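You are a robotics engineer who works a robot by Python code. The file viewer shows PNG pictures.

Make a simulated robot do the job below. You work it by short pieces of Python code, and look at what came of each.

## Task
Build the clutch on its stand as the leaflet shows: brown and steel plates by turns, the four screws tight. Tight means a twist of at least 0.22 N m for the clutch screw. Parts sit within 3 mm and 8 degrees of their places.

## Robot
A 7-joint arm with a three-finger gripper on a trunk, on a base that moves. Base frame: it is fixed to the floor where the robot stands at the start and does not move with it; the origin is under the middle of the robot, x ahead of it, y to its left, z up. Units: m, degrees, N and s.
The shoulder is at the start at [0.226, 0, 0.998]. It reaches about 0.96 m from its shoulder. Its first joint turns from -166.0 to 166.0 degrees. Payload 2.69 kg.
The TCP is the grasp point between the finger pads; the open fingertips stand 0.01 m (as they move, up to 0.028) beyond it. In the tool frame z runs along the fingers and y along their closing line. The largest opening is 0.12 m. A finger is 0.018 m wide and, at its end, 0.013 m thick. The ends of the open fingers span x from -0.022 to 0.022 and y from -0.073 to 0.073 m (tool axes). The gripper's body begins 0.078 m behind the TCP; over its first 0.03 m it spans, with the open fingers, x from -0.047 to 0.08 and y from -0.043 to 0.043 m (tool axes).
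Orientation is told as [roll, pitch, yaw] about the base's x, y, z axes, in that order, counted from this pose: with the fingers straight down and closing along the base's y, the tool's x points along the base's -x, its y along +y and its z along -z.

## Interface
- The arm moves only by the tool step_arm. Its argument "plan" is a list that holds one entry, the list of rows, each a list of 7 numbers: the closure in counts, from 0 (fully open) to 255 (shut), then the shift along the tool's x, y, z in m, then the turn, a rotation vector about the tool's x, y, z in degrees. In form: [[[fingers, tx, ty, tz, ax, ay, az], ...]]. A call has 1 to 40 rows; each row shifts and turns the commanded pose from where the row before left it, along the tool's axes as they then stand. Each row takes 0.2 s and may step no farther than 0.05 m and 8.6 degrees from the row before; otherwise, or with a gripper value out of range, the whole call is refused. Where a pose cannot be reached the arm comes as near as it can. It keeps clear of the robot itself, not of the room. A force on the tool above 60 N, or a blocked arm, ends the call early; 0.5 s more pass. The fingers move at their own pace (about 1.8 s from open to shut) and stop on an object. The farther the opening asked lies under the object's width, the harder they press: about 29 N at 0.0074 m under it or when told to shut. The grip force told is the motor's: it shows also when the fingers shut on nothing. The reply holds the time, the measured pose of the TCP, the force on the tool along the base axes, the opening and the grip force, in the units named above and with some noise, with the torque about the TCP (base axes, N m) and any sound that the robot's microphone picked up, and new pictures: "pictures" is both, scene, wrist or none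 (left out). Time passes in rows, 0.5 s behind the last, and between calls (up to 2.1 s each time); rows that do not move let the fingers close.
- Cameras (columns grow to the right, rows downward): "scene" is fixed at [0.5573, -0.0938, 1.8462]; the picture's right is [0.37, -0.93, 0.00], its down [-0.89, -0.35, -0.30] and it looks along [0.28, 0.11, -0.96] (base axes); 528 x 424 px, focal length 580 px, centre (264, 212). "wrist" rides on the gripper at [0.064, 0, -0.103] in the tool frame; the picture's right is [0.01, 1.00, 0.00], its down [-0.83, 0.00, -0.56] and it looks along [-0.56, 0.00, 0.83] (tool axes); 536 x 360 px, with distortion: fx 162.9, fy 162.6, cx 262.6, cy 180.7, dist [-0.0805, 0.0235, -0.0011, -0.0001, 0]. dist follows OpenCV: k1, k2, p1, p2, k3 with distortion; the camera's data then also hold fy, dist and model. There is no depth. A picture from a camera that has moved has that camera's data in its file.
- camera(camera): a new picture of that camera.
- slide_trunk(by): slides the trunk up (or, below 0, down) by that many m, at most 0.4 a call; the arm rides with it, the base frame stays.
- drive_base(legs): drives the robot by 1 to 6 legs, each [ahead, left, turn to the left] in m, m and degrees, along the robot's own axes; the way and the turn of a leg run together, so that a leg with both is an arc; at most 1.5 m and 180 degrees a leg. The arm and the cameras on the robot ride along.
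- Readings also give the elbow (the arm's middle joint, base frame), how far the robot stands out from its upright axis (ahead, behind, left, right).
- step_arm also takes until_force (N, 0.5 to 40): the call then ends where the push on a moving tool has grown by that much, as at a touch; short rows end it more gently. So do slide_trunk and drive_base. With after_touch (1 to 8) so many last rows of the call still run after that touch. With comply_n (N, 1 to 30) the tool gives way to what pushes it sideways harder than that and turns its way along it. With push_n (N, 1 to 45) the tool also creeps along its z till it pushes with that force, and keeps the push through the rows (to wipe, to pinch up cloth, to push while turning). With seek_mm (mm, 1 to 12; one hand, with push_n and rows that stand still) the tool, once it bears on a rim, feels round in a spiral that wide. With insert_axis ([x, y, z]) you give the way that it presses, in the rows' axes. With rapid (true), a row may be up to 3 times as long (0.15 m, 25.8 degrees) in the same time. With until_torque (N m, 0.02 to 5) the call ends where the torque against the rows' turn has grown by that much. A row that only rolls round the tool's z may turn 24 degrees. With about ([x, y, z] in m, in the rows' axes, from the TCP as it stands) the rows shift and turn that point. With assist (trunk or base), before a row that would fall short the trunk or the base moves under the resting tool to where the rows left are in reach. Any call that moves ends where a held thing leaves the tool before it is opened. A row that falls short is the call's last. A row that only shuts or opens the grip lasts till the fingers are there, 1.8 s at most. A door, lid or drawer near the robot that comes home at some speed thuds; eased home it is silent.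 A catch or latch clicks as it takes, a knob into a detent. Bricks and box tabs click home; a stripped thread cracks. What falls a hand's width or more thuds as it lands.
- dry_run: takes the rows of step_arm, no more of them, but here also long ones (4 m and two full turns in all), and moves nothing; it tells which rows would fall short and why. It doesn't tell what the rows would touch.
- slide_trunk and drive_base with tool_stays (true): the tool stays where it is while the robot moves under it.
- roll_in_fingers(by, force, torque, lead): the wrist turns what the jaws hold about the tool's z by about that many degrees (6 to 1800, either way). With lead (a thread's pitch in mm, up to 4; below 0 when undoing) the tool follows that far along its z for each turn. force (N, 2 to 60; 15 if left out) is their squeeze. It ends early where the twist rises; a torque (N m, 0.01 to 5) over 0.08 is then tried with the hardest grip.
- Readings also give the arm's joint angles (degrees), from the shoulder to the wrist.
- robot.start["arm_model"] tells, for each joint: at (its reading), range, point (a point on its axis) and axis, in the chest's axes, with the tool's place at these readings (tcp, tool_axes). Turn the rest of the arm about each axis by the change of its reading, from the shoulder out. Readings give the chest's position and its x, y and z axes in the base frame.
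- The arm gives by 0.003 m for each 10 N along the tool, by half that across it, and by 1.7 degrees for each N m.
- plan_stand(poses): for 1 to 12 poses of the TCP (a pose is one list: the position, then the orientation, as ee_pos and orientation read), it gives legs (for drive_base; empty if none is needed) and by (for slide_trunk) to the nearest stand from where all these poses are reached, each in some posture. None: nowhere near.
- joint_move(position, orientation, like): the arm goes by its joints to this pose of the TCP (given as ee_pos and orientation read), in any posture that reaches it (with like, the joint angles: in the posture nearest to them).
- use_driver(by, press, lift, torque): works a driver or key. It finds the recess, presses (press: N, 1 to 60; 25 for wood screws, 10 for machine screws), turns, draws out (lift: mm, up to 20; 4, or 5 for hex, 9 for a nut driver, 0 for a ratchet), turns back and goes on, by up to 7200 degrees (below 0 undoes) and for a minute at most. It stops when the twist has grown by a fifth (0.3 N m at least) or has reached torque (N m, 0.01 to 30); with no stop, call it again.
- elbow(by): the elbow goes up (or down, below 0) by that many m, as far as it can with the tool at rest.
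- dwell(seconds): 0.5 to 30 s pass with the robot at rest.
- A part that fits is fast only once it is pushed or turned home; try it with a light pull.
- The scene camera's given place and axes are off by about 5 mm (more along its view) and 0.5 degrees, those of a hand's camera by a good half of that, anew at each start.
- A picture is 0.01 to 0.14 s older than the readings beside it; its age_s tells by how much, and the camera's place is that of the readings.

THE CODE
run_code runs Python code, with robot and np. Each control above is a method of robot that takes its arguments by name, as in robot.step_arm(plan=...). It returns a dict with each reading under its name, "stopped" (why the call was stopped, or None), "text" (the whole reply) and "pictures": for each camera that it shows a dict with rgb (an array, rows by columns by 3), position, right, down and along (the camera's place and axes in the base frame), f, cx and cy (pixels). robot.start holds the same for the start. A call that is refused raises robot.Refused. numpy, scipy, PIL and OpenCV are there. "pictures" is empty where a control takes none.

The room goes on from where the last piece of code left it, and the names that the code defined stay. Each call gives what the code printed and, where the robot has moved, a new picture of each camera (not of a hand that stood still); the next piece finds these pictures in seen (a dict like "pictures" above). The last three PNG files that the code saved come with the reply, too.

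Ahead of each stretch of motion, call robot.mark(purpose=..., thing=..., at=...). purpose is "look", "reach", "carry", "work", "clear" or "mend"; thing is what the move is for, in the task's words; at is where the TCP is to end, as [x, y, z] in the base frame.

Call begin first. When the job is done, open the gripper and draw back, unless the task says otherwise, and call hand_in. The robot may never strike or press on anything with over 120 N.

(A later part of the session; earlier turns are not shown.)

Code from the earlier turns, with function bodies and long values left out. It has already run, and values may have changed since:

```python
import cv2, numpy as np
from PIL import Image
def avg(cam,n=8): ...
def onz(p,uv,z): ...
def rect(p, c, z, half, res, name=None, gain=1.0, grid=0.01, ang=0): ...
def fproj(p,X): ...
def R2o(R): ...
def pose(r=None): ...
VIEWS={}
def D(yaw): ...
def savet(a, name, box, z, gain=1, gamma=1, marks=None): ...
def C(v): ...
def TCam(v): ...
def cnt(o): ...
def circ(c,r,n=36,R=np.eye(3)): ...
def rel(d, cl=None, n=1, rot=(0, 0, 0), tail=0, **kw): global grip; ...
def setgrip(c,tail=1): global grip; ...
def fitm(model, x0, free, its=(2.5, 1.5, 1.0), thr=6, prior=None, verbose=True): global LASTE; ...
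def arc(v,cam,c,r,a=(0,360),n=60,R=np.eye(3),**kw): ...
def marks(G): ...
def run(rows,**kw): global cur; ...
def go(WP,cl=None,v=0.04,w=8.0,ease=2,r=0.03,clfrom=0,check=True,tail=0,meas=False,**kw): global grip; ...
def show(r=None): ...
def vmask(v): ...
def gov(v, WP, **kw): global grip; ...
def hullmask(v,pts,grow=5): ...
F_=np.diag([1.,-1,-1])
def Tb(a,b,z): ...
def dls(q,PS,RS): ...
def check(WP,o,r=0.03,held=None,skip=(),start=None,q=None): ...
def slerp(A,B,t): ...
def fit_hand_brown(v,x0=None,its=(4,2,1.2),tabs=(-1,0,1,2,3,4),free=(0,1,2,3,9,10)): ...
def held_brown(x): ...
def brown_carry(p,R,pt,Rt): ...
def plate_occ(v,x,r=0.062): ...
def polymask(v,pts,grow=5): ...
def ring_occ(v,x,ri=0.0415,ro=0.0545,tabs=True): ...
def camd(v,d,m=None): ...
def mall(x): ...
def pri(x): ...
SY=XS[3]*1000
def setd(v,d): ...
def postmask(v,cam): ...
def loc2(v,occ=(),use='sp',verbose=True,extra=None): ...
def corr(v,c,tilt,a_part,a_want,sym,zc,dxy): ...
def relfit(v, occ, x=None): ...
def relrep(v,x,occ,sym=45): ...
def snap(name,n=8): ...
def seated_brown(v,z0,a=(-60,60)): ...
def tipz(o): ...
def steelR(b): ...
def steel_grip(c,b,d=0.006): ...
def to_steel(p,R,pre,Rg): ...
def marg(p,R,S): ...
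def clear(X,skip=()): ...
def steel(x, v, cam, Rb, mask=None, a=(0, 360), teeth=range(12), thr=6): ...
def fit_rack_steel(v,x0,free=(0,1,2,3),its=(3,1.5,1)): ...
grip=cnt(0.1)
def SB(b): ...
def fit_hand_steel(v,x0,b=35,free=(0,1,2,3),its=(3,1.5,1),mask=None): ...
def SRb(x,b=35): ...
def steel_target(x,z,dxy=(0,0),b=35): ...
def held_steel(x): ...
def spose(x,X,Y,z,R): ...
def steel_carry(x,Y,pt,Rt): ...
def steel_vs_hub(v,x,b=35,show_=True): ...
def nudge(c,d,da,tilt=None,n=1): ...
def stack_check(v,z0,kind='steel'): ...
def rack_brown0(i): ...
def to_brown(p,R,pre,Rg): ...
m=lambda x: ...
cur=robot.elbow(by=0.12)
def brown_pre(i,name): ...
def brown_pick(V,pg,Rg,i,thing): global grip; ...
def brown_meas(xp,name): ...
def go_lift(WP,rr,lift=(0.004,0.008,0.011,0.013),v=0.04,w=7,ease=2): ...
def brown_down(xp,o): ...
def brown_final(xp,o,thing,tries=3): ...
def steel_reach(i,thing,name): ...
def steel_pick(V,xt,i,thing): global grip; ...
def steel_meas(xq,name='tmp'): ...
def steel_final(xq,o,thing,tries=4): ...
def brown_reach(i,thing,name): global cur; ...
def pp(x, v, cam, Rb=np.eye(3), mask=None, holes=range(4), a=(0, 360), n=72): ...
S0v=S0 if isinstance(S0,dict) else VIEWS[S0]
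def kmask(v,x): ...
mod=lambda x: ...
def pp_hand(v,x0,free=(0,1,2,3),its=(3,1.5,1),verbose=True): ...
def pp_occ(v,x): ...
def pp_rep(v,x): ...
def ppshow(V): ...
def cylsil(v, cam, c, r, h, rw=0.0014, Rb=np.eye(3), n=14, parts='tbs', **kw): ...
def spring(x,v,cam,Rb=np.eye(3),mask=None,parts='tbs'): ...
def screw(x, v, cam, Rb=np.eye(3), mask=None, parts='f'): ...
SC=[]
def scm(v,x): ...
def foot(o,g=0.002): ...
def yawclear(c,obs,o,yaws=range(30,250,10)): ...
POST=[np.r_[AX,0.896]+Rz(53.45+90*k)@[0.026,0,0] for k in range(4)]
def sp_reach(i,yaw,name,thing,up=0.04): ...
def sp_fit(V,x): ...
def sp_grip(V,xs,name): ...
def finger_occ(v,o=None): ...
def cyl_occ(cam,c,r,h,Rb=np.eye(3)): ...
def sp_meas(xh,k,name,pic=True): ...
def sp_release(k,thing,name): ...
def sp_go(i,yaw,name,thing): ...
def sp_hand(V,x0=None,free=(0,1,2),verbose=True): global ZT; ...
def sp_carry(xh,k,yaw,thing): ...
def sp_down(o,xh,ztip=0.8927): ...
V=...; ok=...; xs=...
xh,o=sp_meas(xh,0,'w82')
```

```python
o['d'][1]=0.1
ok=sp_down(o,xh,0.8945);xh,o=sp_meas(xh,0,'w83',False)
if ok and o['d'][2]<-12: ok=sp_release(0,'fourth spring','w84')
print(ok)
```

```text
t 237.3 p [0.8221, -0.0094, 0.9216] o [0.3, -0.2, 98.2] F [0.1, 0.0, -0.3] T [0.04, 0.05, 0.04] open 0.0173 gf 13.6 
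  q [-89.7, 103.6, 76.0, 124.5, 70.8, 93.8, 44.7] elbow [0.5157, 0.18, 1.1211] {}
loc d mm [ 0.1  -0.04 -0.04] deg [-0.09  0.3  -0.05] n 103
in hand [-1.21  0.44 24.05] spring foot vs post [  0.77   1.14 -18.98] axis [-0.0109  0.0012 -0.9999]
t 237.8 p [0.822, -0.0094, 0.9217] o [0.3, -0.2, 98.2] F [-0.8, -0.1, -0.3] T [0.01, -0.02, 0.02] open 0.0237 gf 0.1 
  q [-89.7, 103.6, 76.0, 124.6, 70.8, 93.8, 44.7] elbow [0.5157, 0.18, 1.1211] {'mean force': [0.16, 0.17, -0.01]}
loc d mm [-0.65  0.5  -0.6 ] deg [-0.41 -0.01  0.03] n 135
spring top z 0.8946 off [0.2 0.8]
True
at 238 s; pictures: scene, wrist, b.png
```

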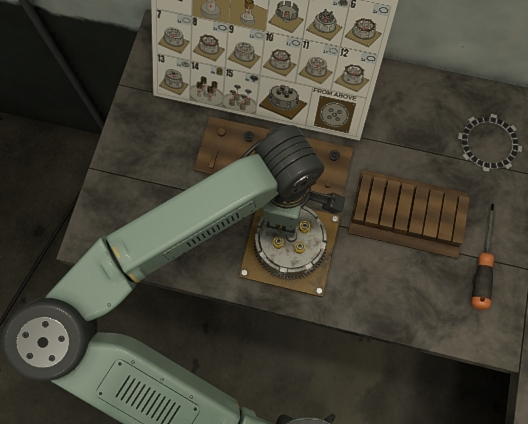

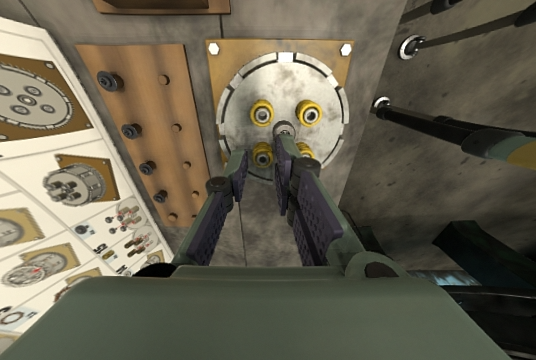

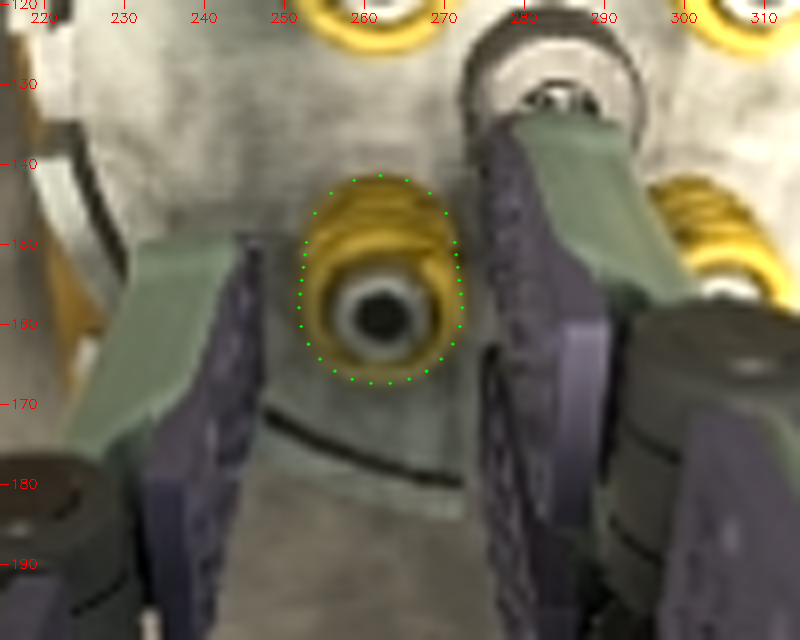

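```python
a=savet(VIEWS['w75']['f32'],None,(0,60,160,190),7,1.0)
b=savet(VIEWS['w80']['f32'],None,(90,180,210,270),8,1.0)
Image.fromarray(a).save('a.png');Image.fromarray(b).save('b.png')
Sn=avg('scene',16);Sn['ee']=None
rect(C(S0v) if False else dict(C(S0v),f32=Sn['f32']),Tb(0.0,-0.30,0)[:2],0.801,(0.22,0.2),0.0004,'c.png',1.4,0.05,SY)
```

```text
at 238 s; pictures: a.png, b.png, c.png
```

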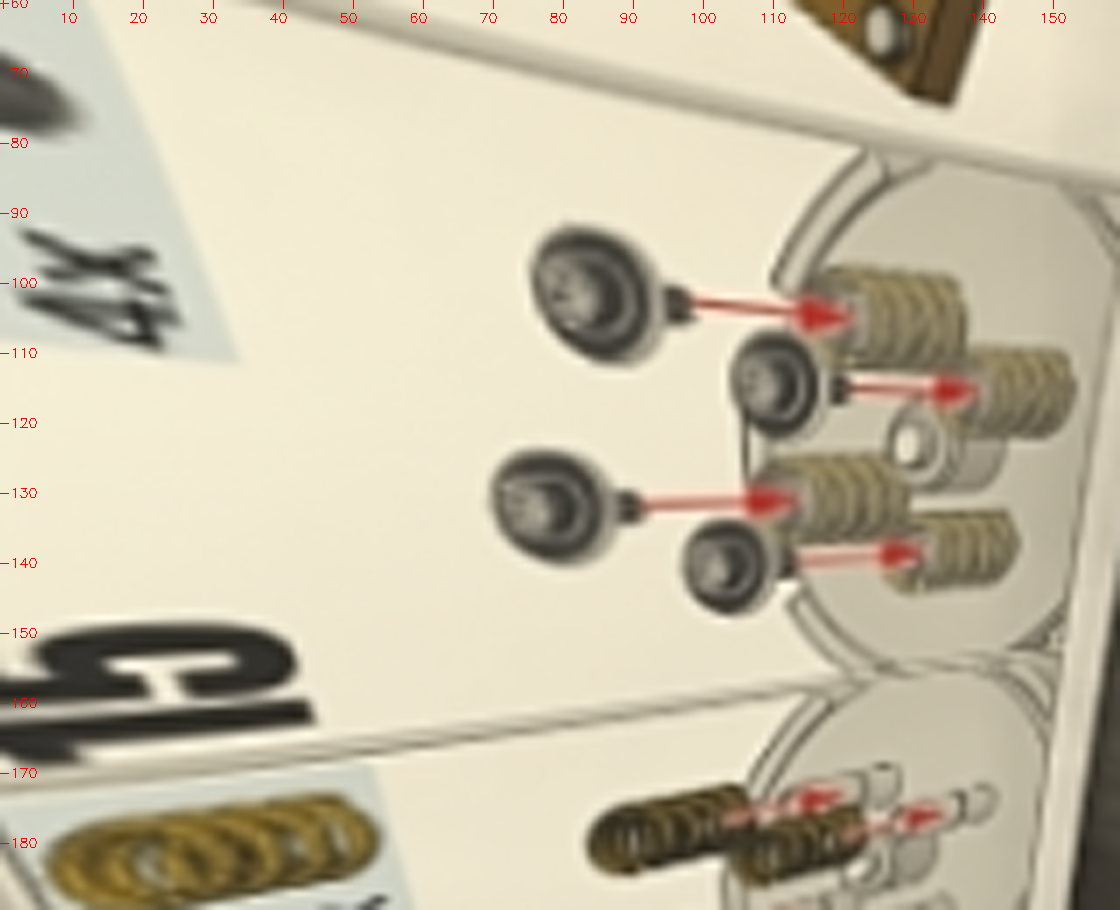

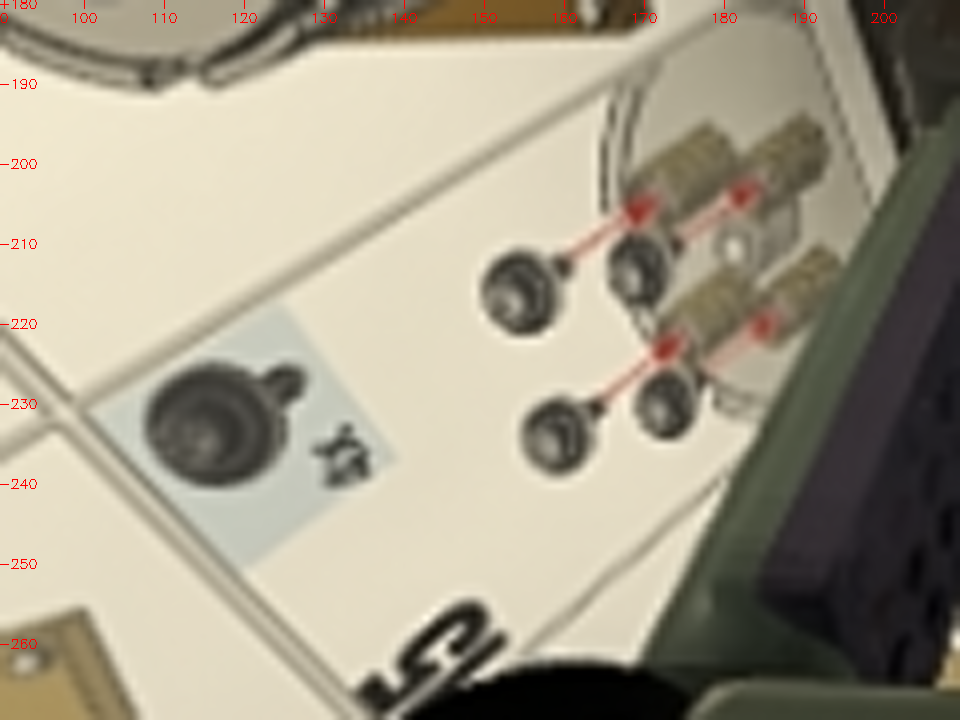

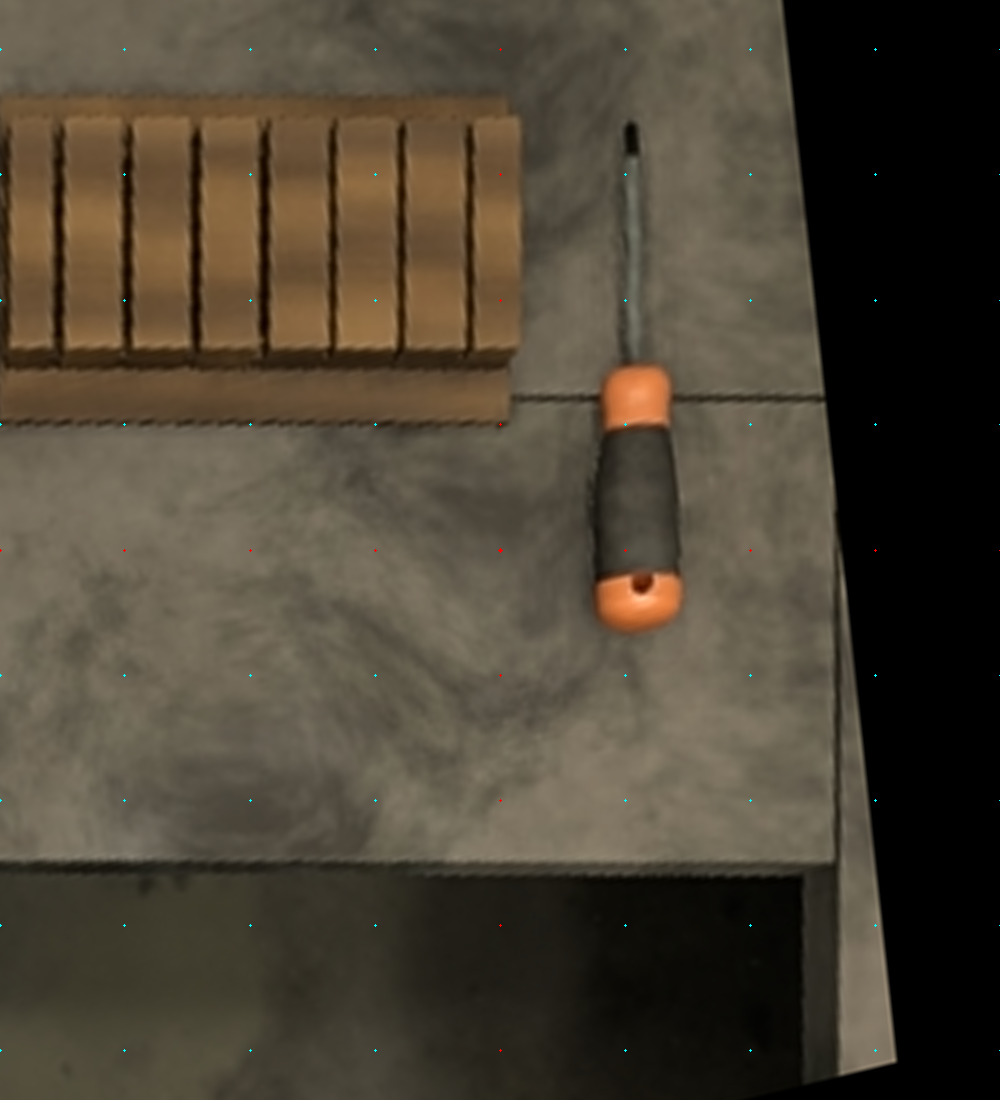

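```python
for s in SC: s[2]=0.8238
def sc_fit(V,x,pic=True):
    x=np.array(x);ones=np.ones(V['f32'].shape[:2],bool)
    x=fitm(lambda x:screw(x,V,C(V),mask=ones),x,[0,1],its=(4,2,1.5),verbose=False)
    x2=fitm(lambda x:screw(x,V,C(V),mask=ones),x,[0,1,2],its=(1.5,),verbose=False)
    p,R=V['ee'];print('n',[int(e[2].sum()) for e in LASTE],'screw in tool',(R.T@(x[:3]-p)*1e3).round(1),'free z',(R.T@(x2[:3]-p)*1e3).round(1))
    if pic: savet(V['f32'],'a.png',(215,115,315,195),10,1.8,0.8,marks=marks(screw(x,V,C(V))))
    return x
def sc_go(i,yaw,name,thing,up=0.022):
    s=SC[i];p,R=pose();pt=np.r_[s[:2],s[2]+0.006+0.0283];Rt=D(yaw)
    d=pt-p;d[2]=0;u_=d/np.linalg.norm(d)
    WP=[(p+[0,0,up],R),(np.r_[(p+u_*max(0.075,0.6*np.linalg.norm(d)))[:2],p[2]+up+0.003],slerp(R,Rt,0.6)),(pt+[0,0,0.02],Rt),(pt,Rt)]
    robot.mark(purpose='reach',thing=thing,at=[float(s[0]),float(s[1]),0.8475])
    check(WP,0.03,skip=('pp','board'))
    go(WP,cnt(0.028),v=0.03,clfrom=0.25,meas=True,r=0.02)
    V=snap(name,12);return V,sc_fit(V,s)
V,xs=sc_go(1,143,'w85','first screw')
```

```text
{('hand', 'posts'): (9, 0.0), ('hand', 'bench'): (29, 0.95)}
q end [-71. 102.  93.  90.  78.  87.  18.] min margin 17 elbow z min 1.07
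t 240.2 p [0.9798, 0.069, 0.8567] o [0.0, 0.4, 142.9] F [0.1, 0.0, 1.3] T [-0.02, 0.03, -0.01] open 0.0276 gf 0.1 
  q [-71.1, 101.9, 92.8, 90.6, 78.1, 86.9, 18.1] elbow [0.6287, 0.1552, 1.1034] {}
  err mm [-2.7  2.8 -1.4] cmd-meas [ 1.9 -2.   0.9]
n [20, 10] screw in tool [ 3.9  0.6 32.9] free z [ 5.   0.6 30.4]
at 240 s; pictures: scene, wrist, a.png
```

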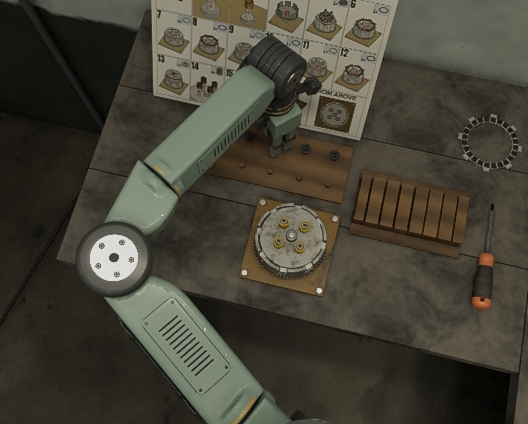

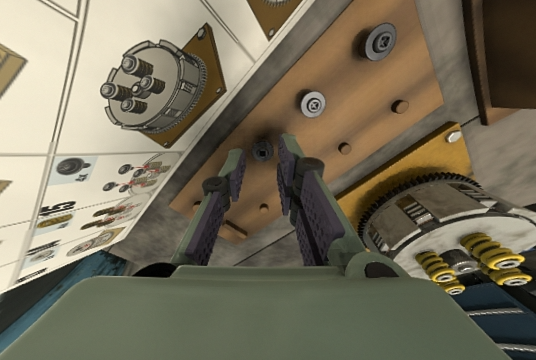

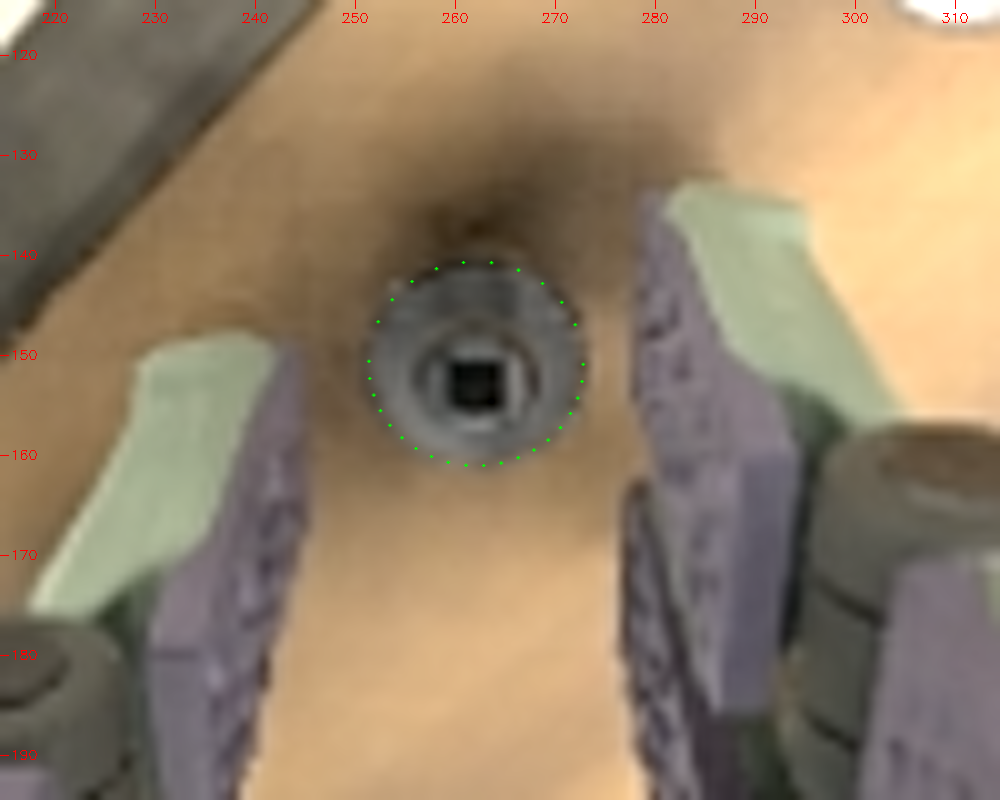

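```python
names=['w4','w9','w64','w65','w69','w70','w75','w76','w80','w81','w85']
vs=[VIEWS[k] for k in names]
for v in vs: v.setdefault('ee0',v['ee'])
MK=[polymask(v,finger_occ(v),3)&(vmask(v)|hullmask(v,[np.array([[235,120],[290,120],[290,175],[235,175]])],1).__invert__()) for v in vs]
def mall2(x):
    G=[]
    for j,v in enumerate(vs):
        cam=camd(v,np.r_[x[10+3*j:13+3*j],0,0,0])
        for i in range(4): G+=screw([x[2*i],x[2*i+1],x[8],x[9],0.0015],v,cam,mask=MK[j])
    return G
x0=np.r_[np.array([s[:2] for s in SC]).ravel(),0.8238,0.0096,np.zeros(3*len(vs))]
xj=fitm(mall2,x0,range(len(x0)),its=(2.5,1.5),prior=lambda x:np.repeat(x[10:]/0.0008*0.3,1),verbose=False)
print(xj[:10]*1e3);print((xj[10:].reshape(-1,3)*1e3).round(1))
G=mall2(xj);savet(vs[-1]['f32'],'a.png',(235,15,415,175),6,1.5,0.8,marks=marks(G[-8:]))
```

```text
[974.5889 121.4954 982.7085  66.2394 990.8446  10.9932 998.9569 -44.3884 823.5933   9.8549]
[[-0.5 -0.2  0.2]
 [ 0.3  0.5  1. ]
 [-0.3 -1.3  1. ]
 [ 0.   0.4 -0.2]
 [ 0.6 -0.3 -0.5]
 [-0.7 -0.4 -0.2]
 [-0.8 -0.  -0.6]
 [ 0.   0.5  0.1]
 [ 0.2  0.3 -0.3]
 [ 0.2 -0.3  1.3]
 [ 0.3  0.2  0.1]]
at 240 s; pictures: a.png
```

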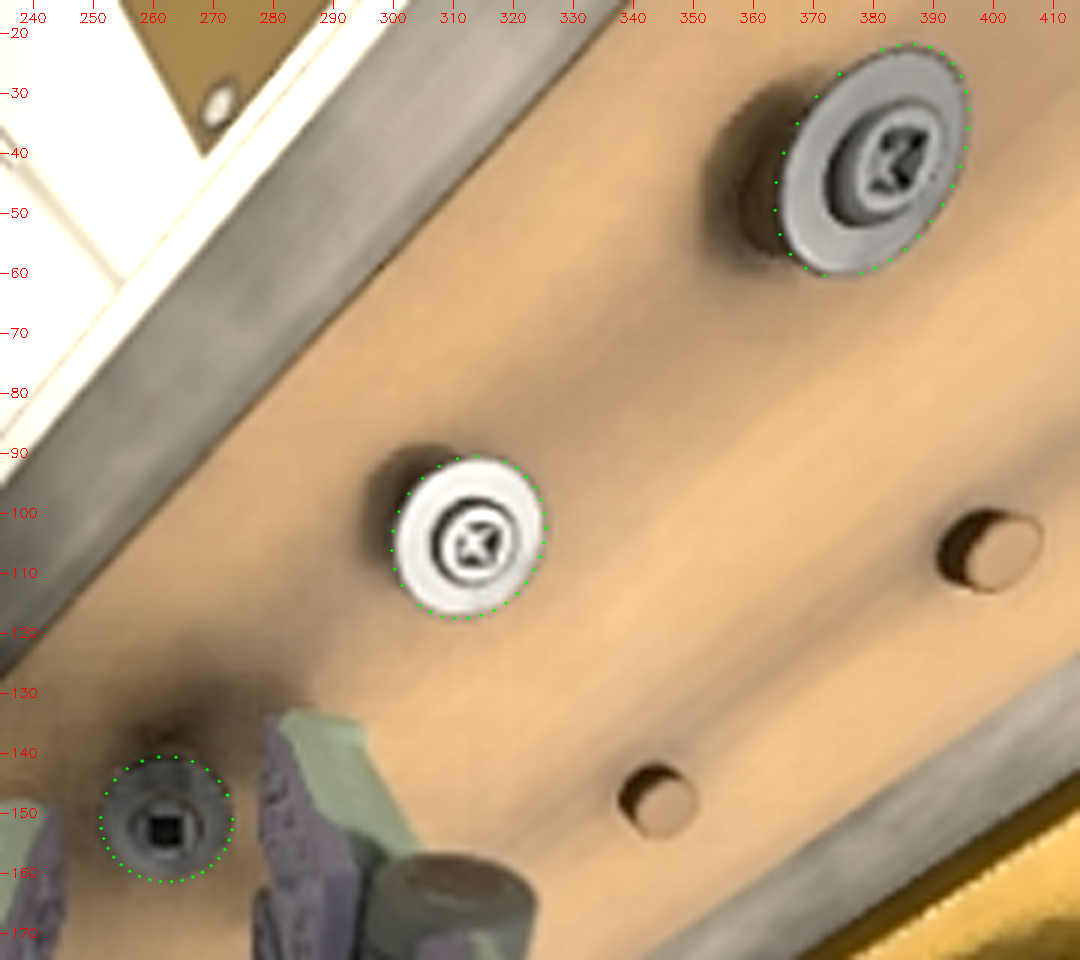

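```python
for i in range(4): SC[i]=np.array([xj[2*i],xj[2*i+1],0.8236,0.0099,0.0015,0.005,0.004])
LEFT=[0,1,2,3]
def loc3(V,verbose=True):
    V.setdefault('ee0',V['ee']);mk=polymask(V,finger_occ(V),3)&(vmask(V)|~hullmask(V,[np.array([[235,120],[290,120],[290,175],[235,175]])],1))
    mod=lambda d:sum([screw(SC[i],V,camd(V,np.r_[d,0,0,0]),mask=mk) for i in LEFT],[])
    d=fitm(mod,np.zeros(3),range(3),its=(3,1.5),prior=lambda d:d/0.001*0.3,verbose=False);setd(V,np.r_[d,0,0,0])
    if verbose: print('loc3 mm',(d*1e3).round(2),sum(int(e[2].sum()) for e in LASTE))
def sc_in_tool(V,i):
    p,R=V['ee'];t=R.T@(SC[i][:3]-p);print('screw in tool',(t*1e3).round(2),'tilt',np.degrees(R[:2,2]).round(2));return t
ZF=0.0238
def sc_lower(V,i,name):
    loc3(V);sc_in_tool(V,i)
    R=D(R2o(V['ee'][1])[2]);pg=SC[i][:3]+[0,0,ZF]-R@[0,0.0004,0]
    gov(V,[(pg+[0,0,0.005],R),(pg,R)],vel=0.005,ease=1)
    V=snap(name,12);loc3(V);return V,sc_in_tool(V,i)
V,t=sc_lower(V,1,'w86')
```

```text
loc3 mm [0.35 0.17 0.13] 86
screw in tool [ 3.58  0.8  33.26] tilt [ 0.32 -0.24]
t 241.2 p [0.9846, 0.0641, 0.8485] o [0.1, -0.4, 143.0] F [0.7, 1.1, 0.3] T [0.0, 0.0, -0.02] open 0.0276 gf 0.1 
  q [-69.7, 101.4, 93.7, 90.0, 78.6, 86.8, 17.5] elbow [0.6387, 0.154, 1.1032] {}
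loc3 mm [-0.35 -0.29  0.13] 84
screw in tool [-2.52 -1.05 25.05] tilt [-0.38  0.16]
at 241 s; pictures: scene, wrist
```

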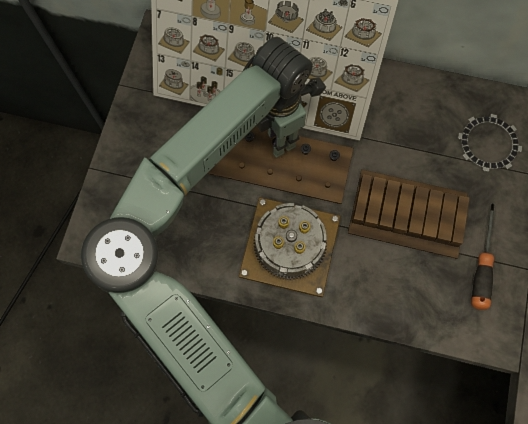

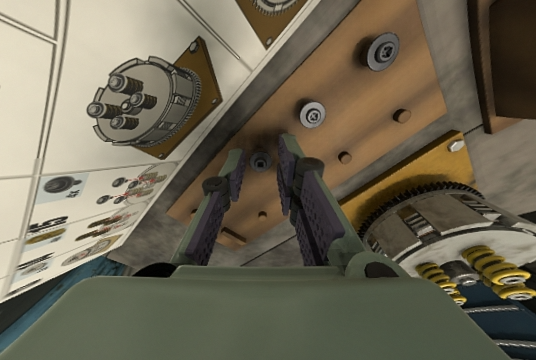

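```python
def tnudge(t,rot=(0,0,0),n=1,cl=None,**kw):
    global grip
    if cl is not None: grip=cl
    run([[float(grip)]+(np.array(t,float)/n).tolist()+(np.array(rot,float)/n).tolist()]*n,**kw);show()
tnudge(t-[0,0.0004,ZF])
V=snap('w87',12);loc3(V);t=sc_in_tool(V,1)
```

```text
t 241.7 p [0.9829, 0.0661, 0.8475] o [0.1, -0.4, 142.9] F [-0.9, -0.1, 0.5] T [0.0, -0.02, -0.03] open 0.0276 gf 0.1 
  q [-70.0, 101.3, 93.8, 90.0, 78.6, 86.7, 17.8] elbow [0.6333, 0.152, 1.101] {}
loc3 mm [0.09 0.68 0.16] 86
screw in tool [ 0.27  0.56 24.06] tilt [-0.38  0.16]
at 242 s; pictures: scene, wrist
```

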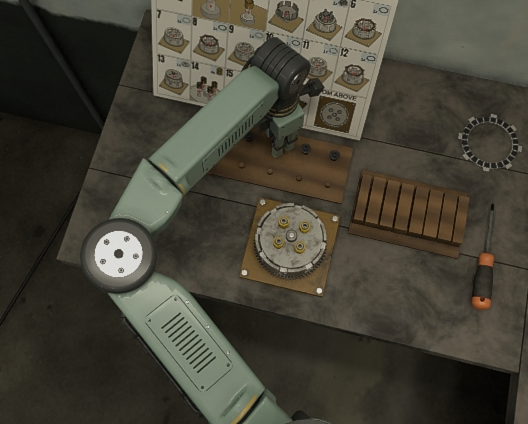

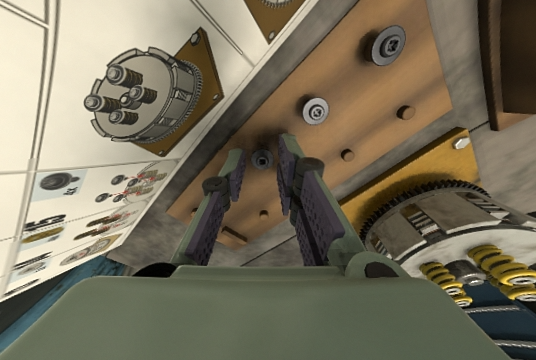

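```python
setgrip(cnt(0.014),2)
def sc_hand(V,zt,pic=True):
    cam=TCam(V);ones=np.ones(V['f32'].shape[:2],bool);x=np.array([0,0.0004,zt,0.0099,0.0015,0.005,0.004])
    def mod(x):
        G=cylsil(V,cam,x[:3],x[3],x[4],rw=0.0002,Rb=F_,n=20,parts='tb',thr=3,mask=ones);return G
    x=fitm(mod,x,[0,1],its=(2,1.2))
    if pic: savet(V['f32'],'a.png',(235,135,290,185),16,2.0,0.8,marks=marks(mod(x))+[fproj(cam,circ(x[:3]-[0,0,0.0035],0.0045,12))])
    return x
V=snap('w88',16);xh=sc_hand(V,t[2])
```

```text
t 242.9 p [0.9829, 0.066, 0.8474] o [0.1, -0.4, 142.9] F [0.1, -0.3, 0.2] T [0.0, -0.02, 0.01] open 0.0191 gf 16.3 
  q [-70.0, 101.3, 93.8, 90.0, 78.6, 86.7, 17.8] elbow [0.6356, 0.1528, 1.0994] {'mean force': [-0.25, 0.17, 0.0]}
fit [0.0001 0.0009 0.0241 0.0099 0.0015 0.005  0.004 ] n [18, 7] med 0.29 sd [0.1837 0.1537]
at 243 s; pictures: scene, wrist, a.png
```

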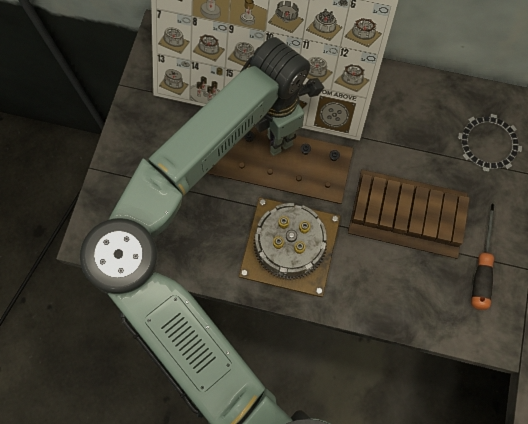

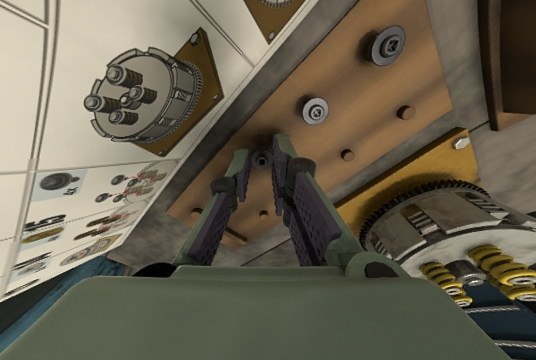

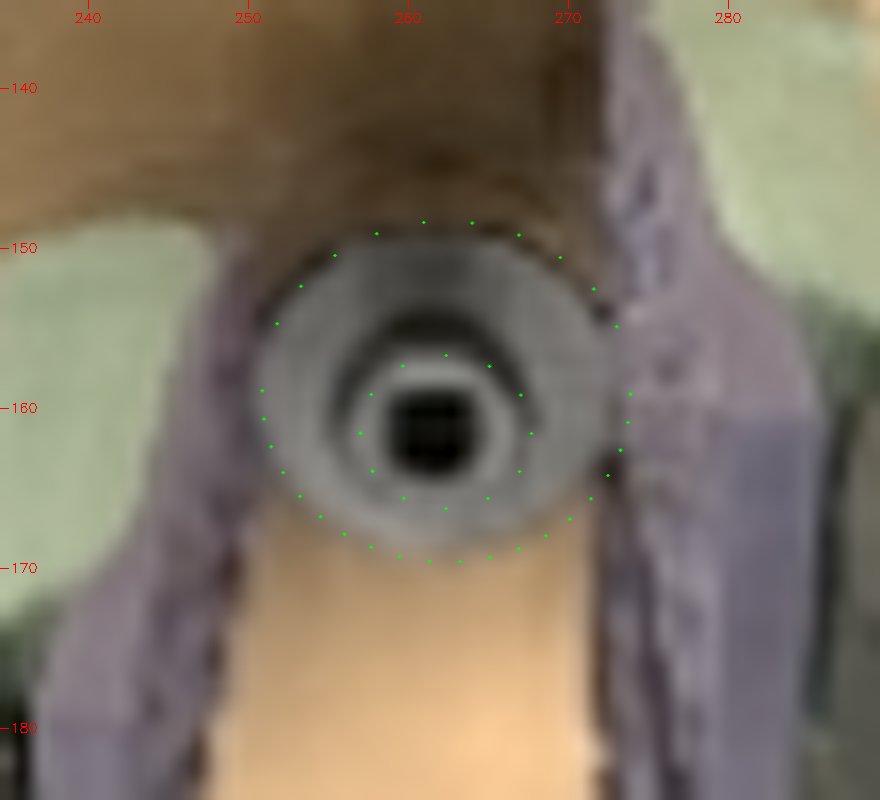

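```python
def recess(V,uv0,r=4.2):
    g=V['f32'].mean(2);yy,xx=np.mgrid[:g.shape[0],:g.shape[1]];uv=np.array(uv0,float)
    for _ in range(5):
        m_=np.hypot(xx-uv[0],(yy-uv[1])*1.08)<r;lv=g[m_];w_=np.clip(np.percentile(lv,80)-lv,0,None);uv=np.array([(w_*xx[m_]).sum(),(w_*yy[m_]).sum()])/w_.sum()
    return uv
def sc_hand(V,zt):
    cam=TCam(V);uv=recess(V,fproj(cam,[0,0.0003,zt-0.0035])[0]);c=onz(cam,uv,zt-0.0035);c[2]=zt
    print('recess px',uv.round(2),'in hand',(c*1e3).round(2));return c
ch=sc_hand(V,t[2])
def sc_carry(ch,k,yaw,thing,hover=0.0185):
    Rt=D(yaw);pt=POST[k]+[0,0,hover]-Rt@ch;p,R=pose()
    d=pt-p;d[2]=0;u_=d/np.linalg.norm(d);L=np.linalg.norm(d)
    WP=[(p+R@[0,0,-0.045],R),(np.r_[(p+u_*max(0.03,L-0.10))[:2],pt[2]+0.012],slerp(R,Rt,0.6)),(pt+[0,0,0.012],Rt),(pt,Rt)]
    held=np.vstack([circ([0,0,z],0.003,8) for z in(0.024,0.040)])
    check(WP,0.019,held=held,skip=('pp','board'),r=0.02)
    robot.mark(purpose='carry',thing=thing,at=[float(pt[0]),float(pt[1]),0.93])
    go_lift(WP,0.02,lift=(0.004,0.007,0.01),v=0.03)
def sc_occ(V,ch): return [cyl_occ(TCam(V),ch,0.0105,0.002,F_)]+finger_occ(V)
def sc_meas(ch,k,name,pic=True):
    V=snap(name,12);ch=sc_hand(V,ch[2]);G=loc2(V,sc_occ(V,ch),'sp');p,R=V['ee'];b=p+R@(ch+[0,0,0.0135]);d=(b-POST[k])*1e3
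    print('tip(12) vs post',d.round(2),'axis deg',np.degrees(R[:2,2]).round(2))
    if pic: savet(V['f32'],'a.png',(205,95,325,200),9,1.2,marks=marks(G)+[fproj(TCam(V),circ(ch+[0,0,0.0135],0.0025,10))])
    return ch,dict(c=b,d=d,n=-R[:,2])
LEFT.remove(1)
sc_carry(ch,0,188.4,'first screw');ch,o=sc_meas(ch,0,'w89')
```

```text
recess px [261.54 161.54] in hand [ 0.17  0.2  24.06]
{('held', 'bench'): (18, 0.0), ('hand', 'posts'): (15, 0.95), ('held', 'posts'): (3, 0.95), ('held', 'basket'): (27, 0.95)}
q end [-93. 116.  79. 123.  63.  84. -40.] min margin 8 elbow z min 1.071
t 246.2 p [0.8198, -0.0086, 0.9364] o [0.1, 0.3, -171.5] F [0.4, -0.3, 0.5] T [0.01, -0.02, 0.0] open 0.0191 gf 16.7 
  q [-91.3, 107.9, 75.7, 124.0, 67.3, 91.1, -43.6] elbow [0.506, 0.1703, 1.1489] {}
recess px [265.3  161.95] in hand [-0.21  3.37 24.06]
loc d mm [ 0.28 -0.55  0.14] deg [-0.01 -0.02  0.02] n 105
tip(12) vs post [ 0.25 -3.15  2.99] axis deg [ 0.33 -0.06]
at 246 s; pictures: scene, wrist, a.png
```

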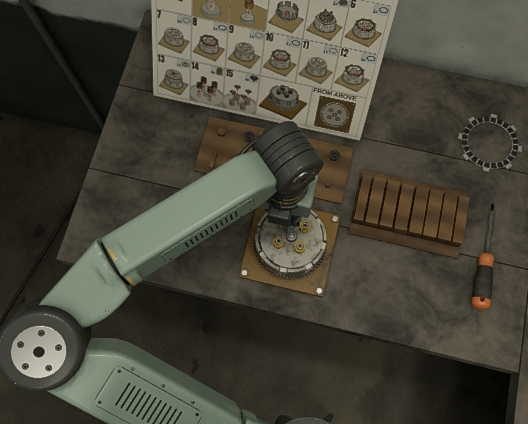

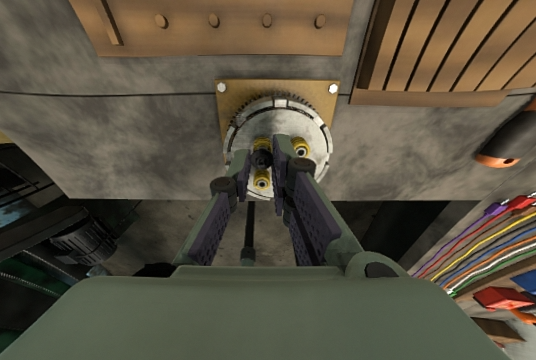

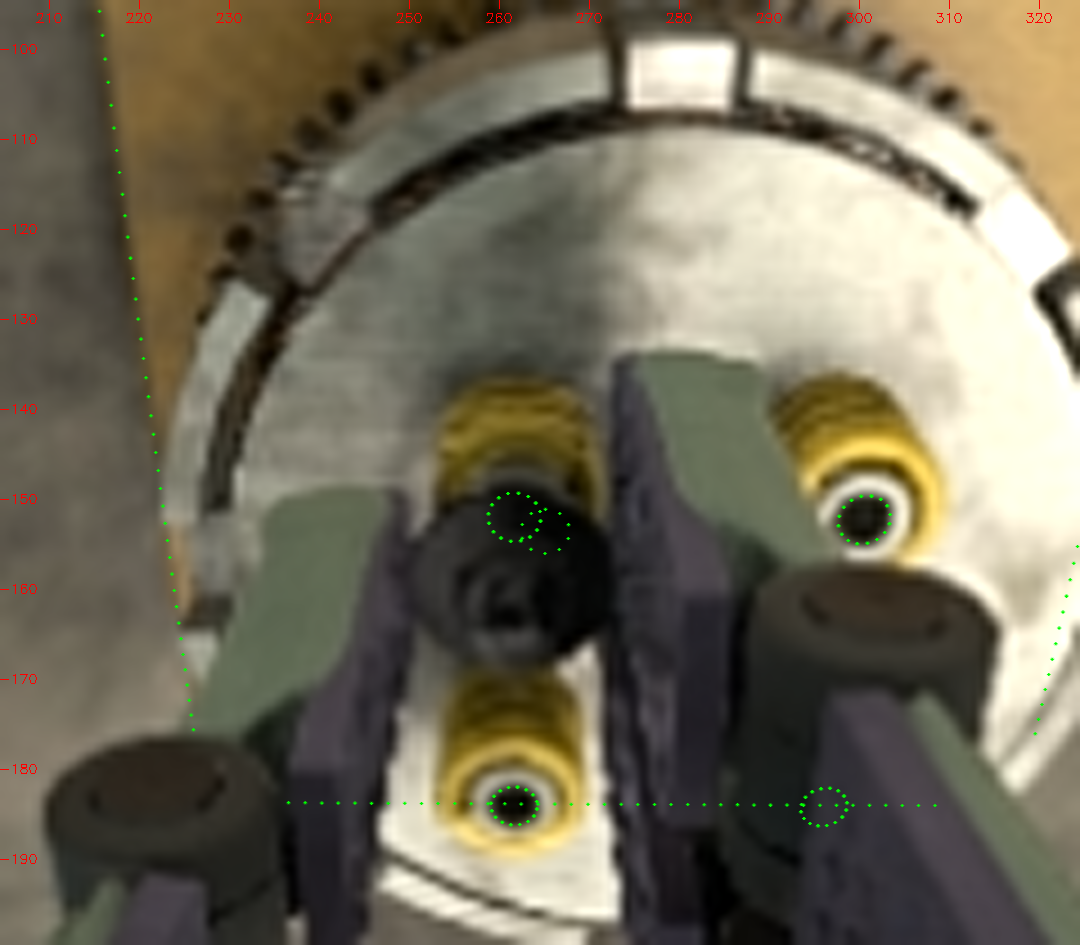

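```python
def sc_outline(V,ch,pic=False):
    cam=TCam(V);ones=np.ones(V['f32'].shape[:2],bool)
    mod=lambda x:[arc(V,cam,x[:3]+[0,0,0.0015],x[3],(-50,50),10,F_,thr=5,mask=ones),arc(V,cam,x[:3],x[3],(130,230),10,F_,thr=5,mask=ones)]
    x=fitm(mod,np.r_[ch,0.0098],[0,1,3],its=(1.5,1.0),verbose=False);print('outline',(x*1e3).round(2),[int(e[2].sum()) for e in LASTE])
    if pic: savet(V['f32'],'b.png',(240,138,285,180),18,2.5,0.7,marks=marks(mod(x))+[fproj(cam,circ(ch-[0,0,0.0035],0.0045,12))])
    return x
ch=np.array([0.00017,0.0002,0.02406])
def sc_meas(ch,k,name,pic=True):
    V=snap(name,12);sc_outline(V,ch,pic);G=loc2(V,sc_occ(V,ch),'sp');p,R=V['ee'];b=p+R@(ch+[0,0,0.0135]);d=(b-POST[k])*1e3
    print('tip(12) vs post',d.round(2),'axis deg',np.degrees(R[:2,2]).round(2))
    if pic: savet(V['f32'],'a.png',(205,95,325,200),9,1.2,marks=marks(G)+[fproj(TCam(V),circ(ch+[0,0,0.0135],0.0025,10))])
    return dict(c=b,d=d,n=-R[:,2])
o=sc_meas(ch,0,'w89')
```

```text
outline [ 0.33 -0.07 24.06  9.71] [9, 9]
loc d mm [ 0.27 -0.56  0.13] deg [-0.01 -0.02  0.02] n 105
tip(12) vs post [0.15 0.03 2.98] axis deg [ 0.33 -0.07]
at 246 s; pictures: b.png, a.png
```

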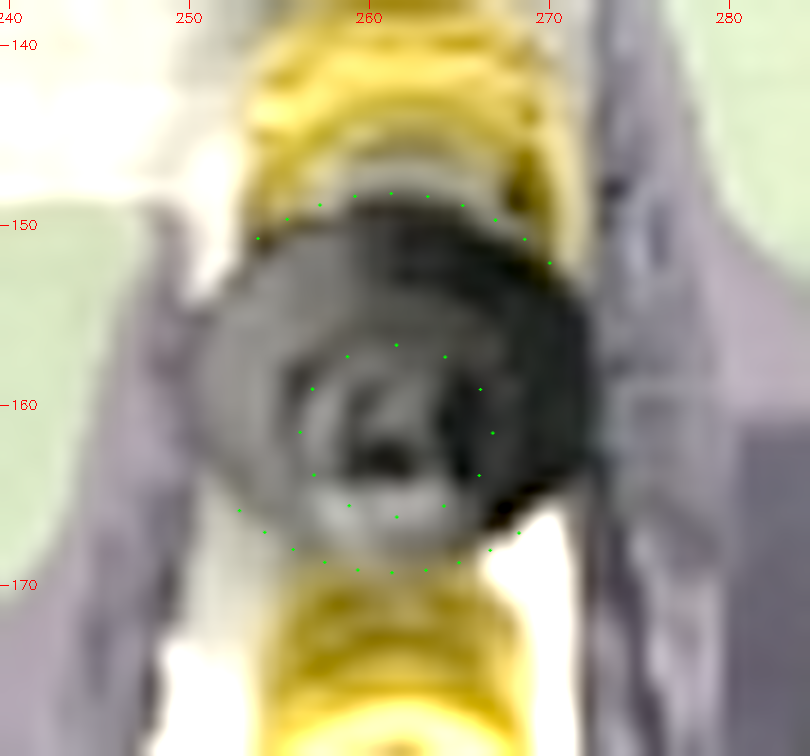

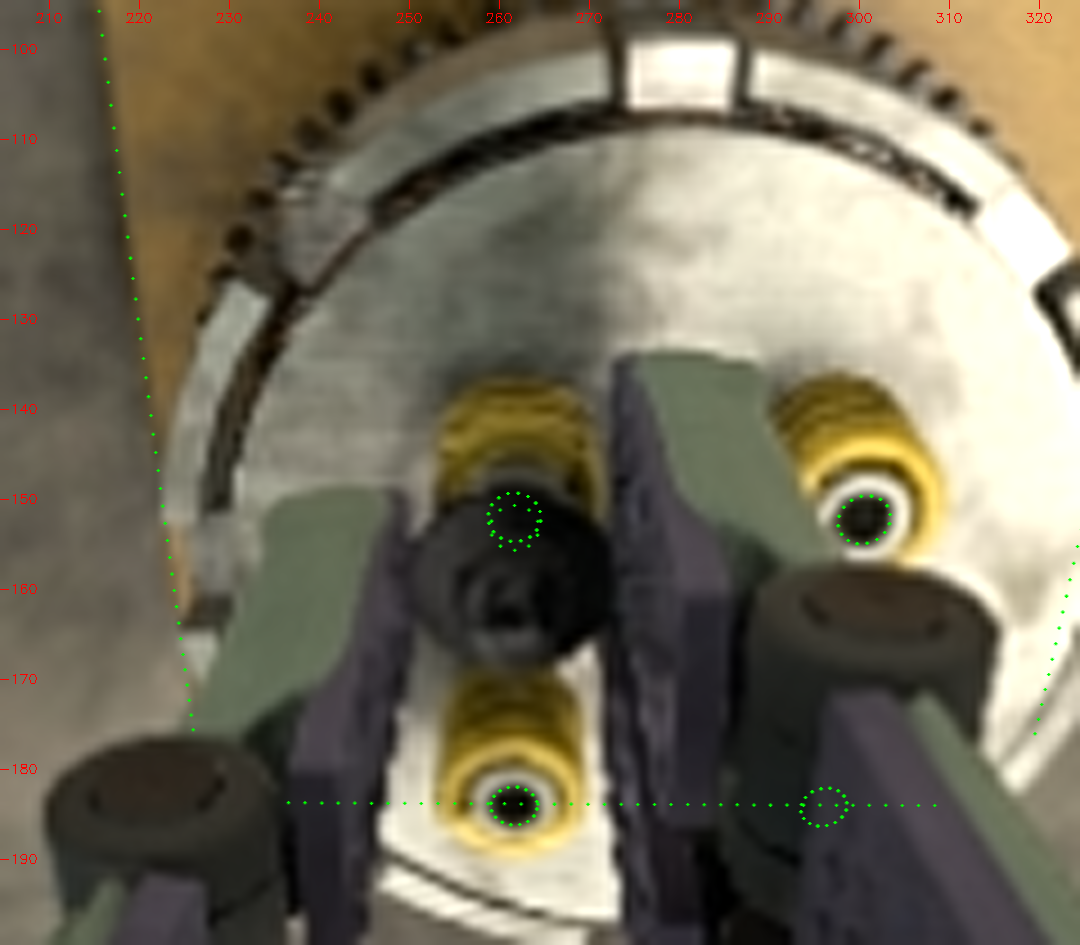

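```python
rel([0,0,-0.0135],n=9,until_force=3,comply_n=2)
o=sc_meas(ch,0,'w90');print(cur['text'])
```

```text
STOPPED stopped in row 9: the force on the tool changed by as much as was asked; the commanded pose now lies on the row's line, as far along as the tool got
t 248.3 p [0.8201, -0.0091, 0.9271] o [0.2, 0.3, -171.6] F [-0.1, -0.2, -0.1] T [-0.05, 0.0, 0.01] open 0.0191 gf 16.4 
  q [-91.2, 107.3, 76.9, 124.6, 68.4, 90.3, -43.8] elbow [0.5072, 0.175, 1.1469] {}
outline [ 0.42  0.06 24.06  9.73] [7, 10]
loc d mm [ 0.13  0.08 -0.45] deg [ 0.06 -0.03  0.02] n 103
tip(12) vs post [ 0.32  0.15 -6.9 ] axis deg [ 0.36 -0.09]
clock: 248.3
ee_pos: [0.8201, -0.0091, 0.9271]
orientation: [0.2, 0.3, -171.6]
wrist_force: [-0.1, -0.2, -0.1]
wrist_torque: [-0.05, 0.0, 0.01]
opening: 0.0191
gripper_force: 16.4
joint angles: [-91.2, 107.3, 76.9, 124.6, 68.4, 90.3, -43.8]
elbow: [0.5072, 0.175, 1.1469]
joints allow a turn about the tool's z of: [220.0, -30.0]
trunk travel left (down, up): [-0.608, 0.005]
robot x, y, heading: [0.2527, -0.1698, -0.3]
stands out: [0.653, 0.306, 0.418, 0.306]
chest position: [0.3805, -0.1679, 1.0308]
chest axes: [[1.0, 0.0007, 0.0], [-0.0007, 1.0, 0.0], [0.0, 0.0, 1.0]]
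stopped in row 9: the force on the tool changed by as much as was asked; the commanded pose now lies on the row's line, as far along as the tool got
at 248 s; pictures: scene, wrist, b.png, a.png
```

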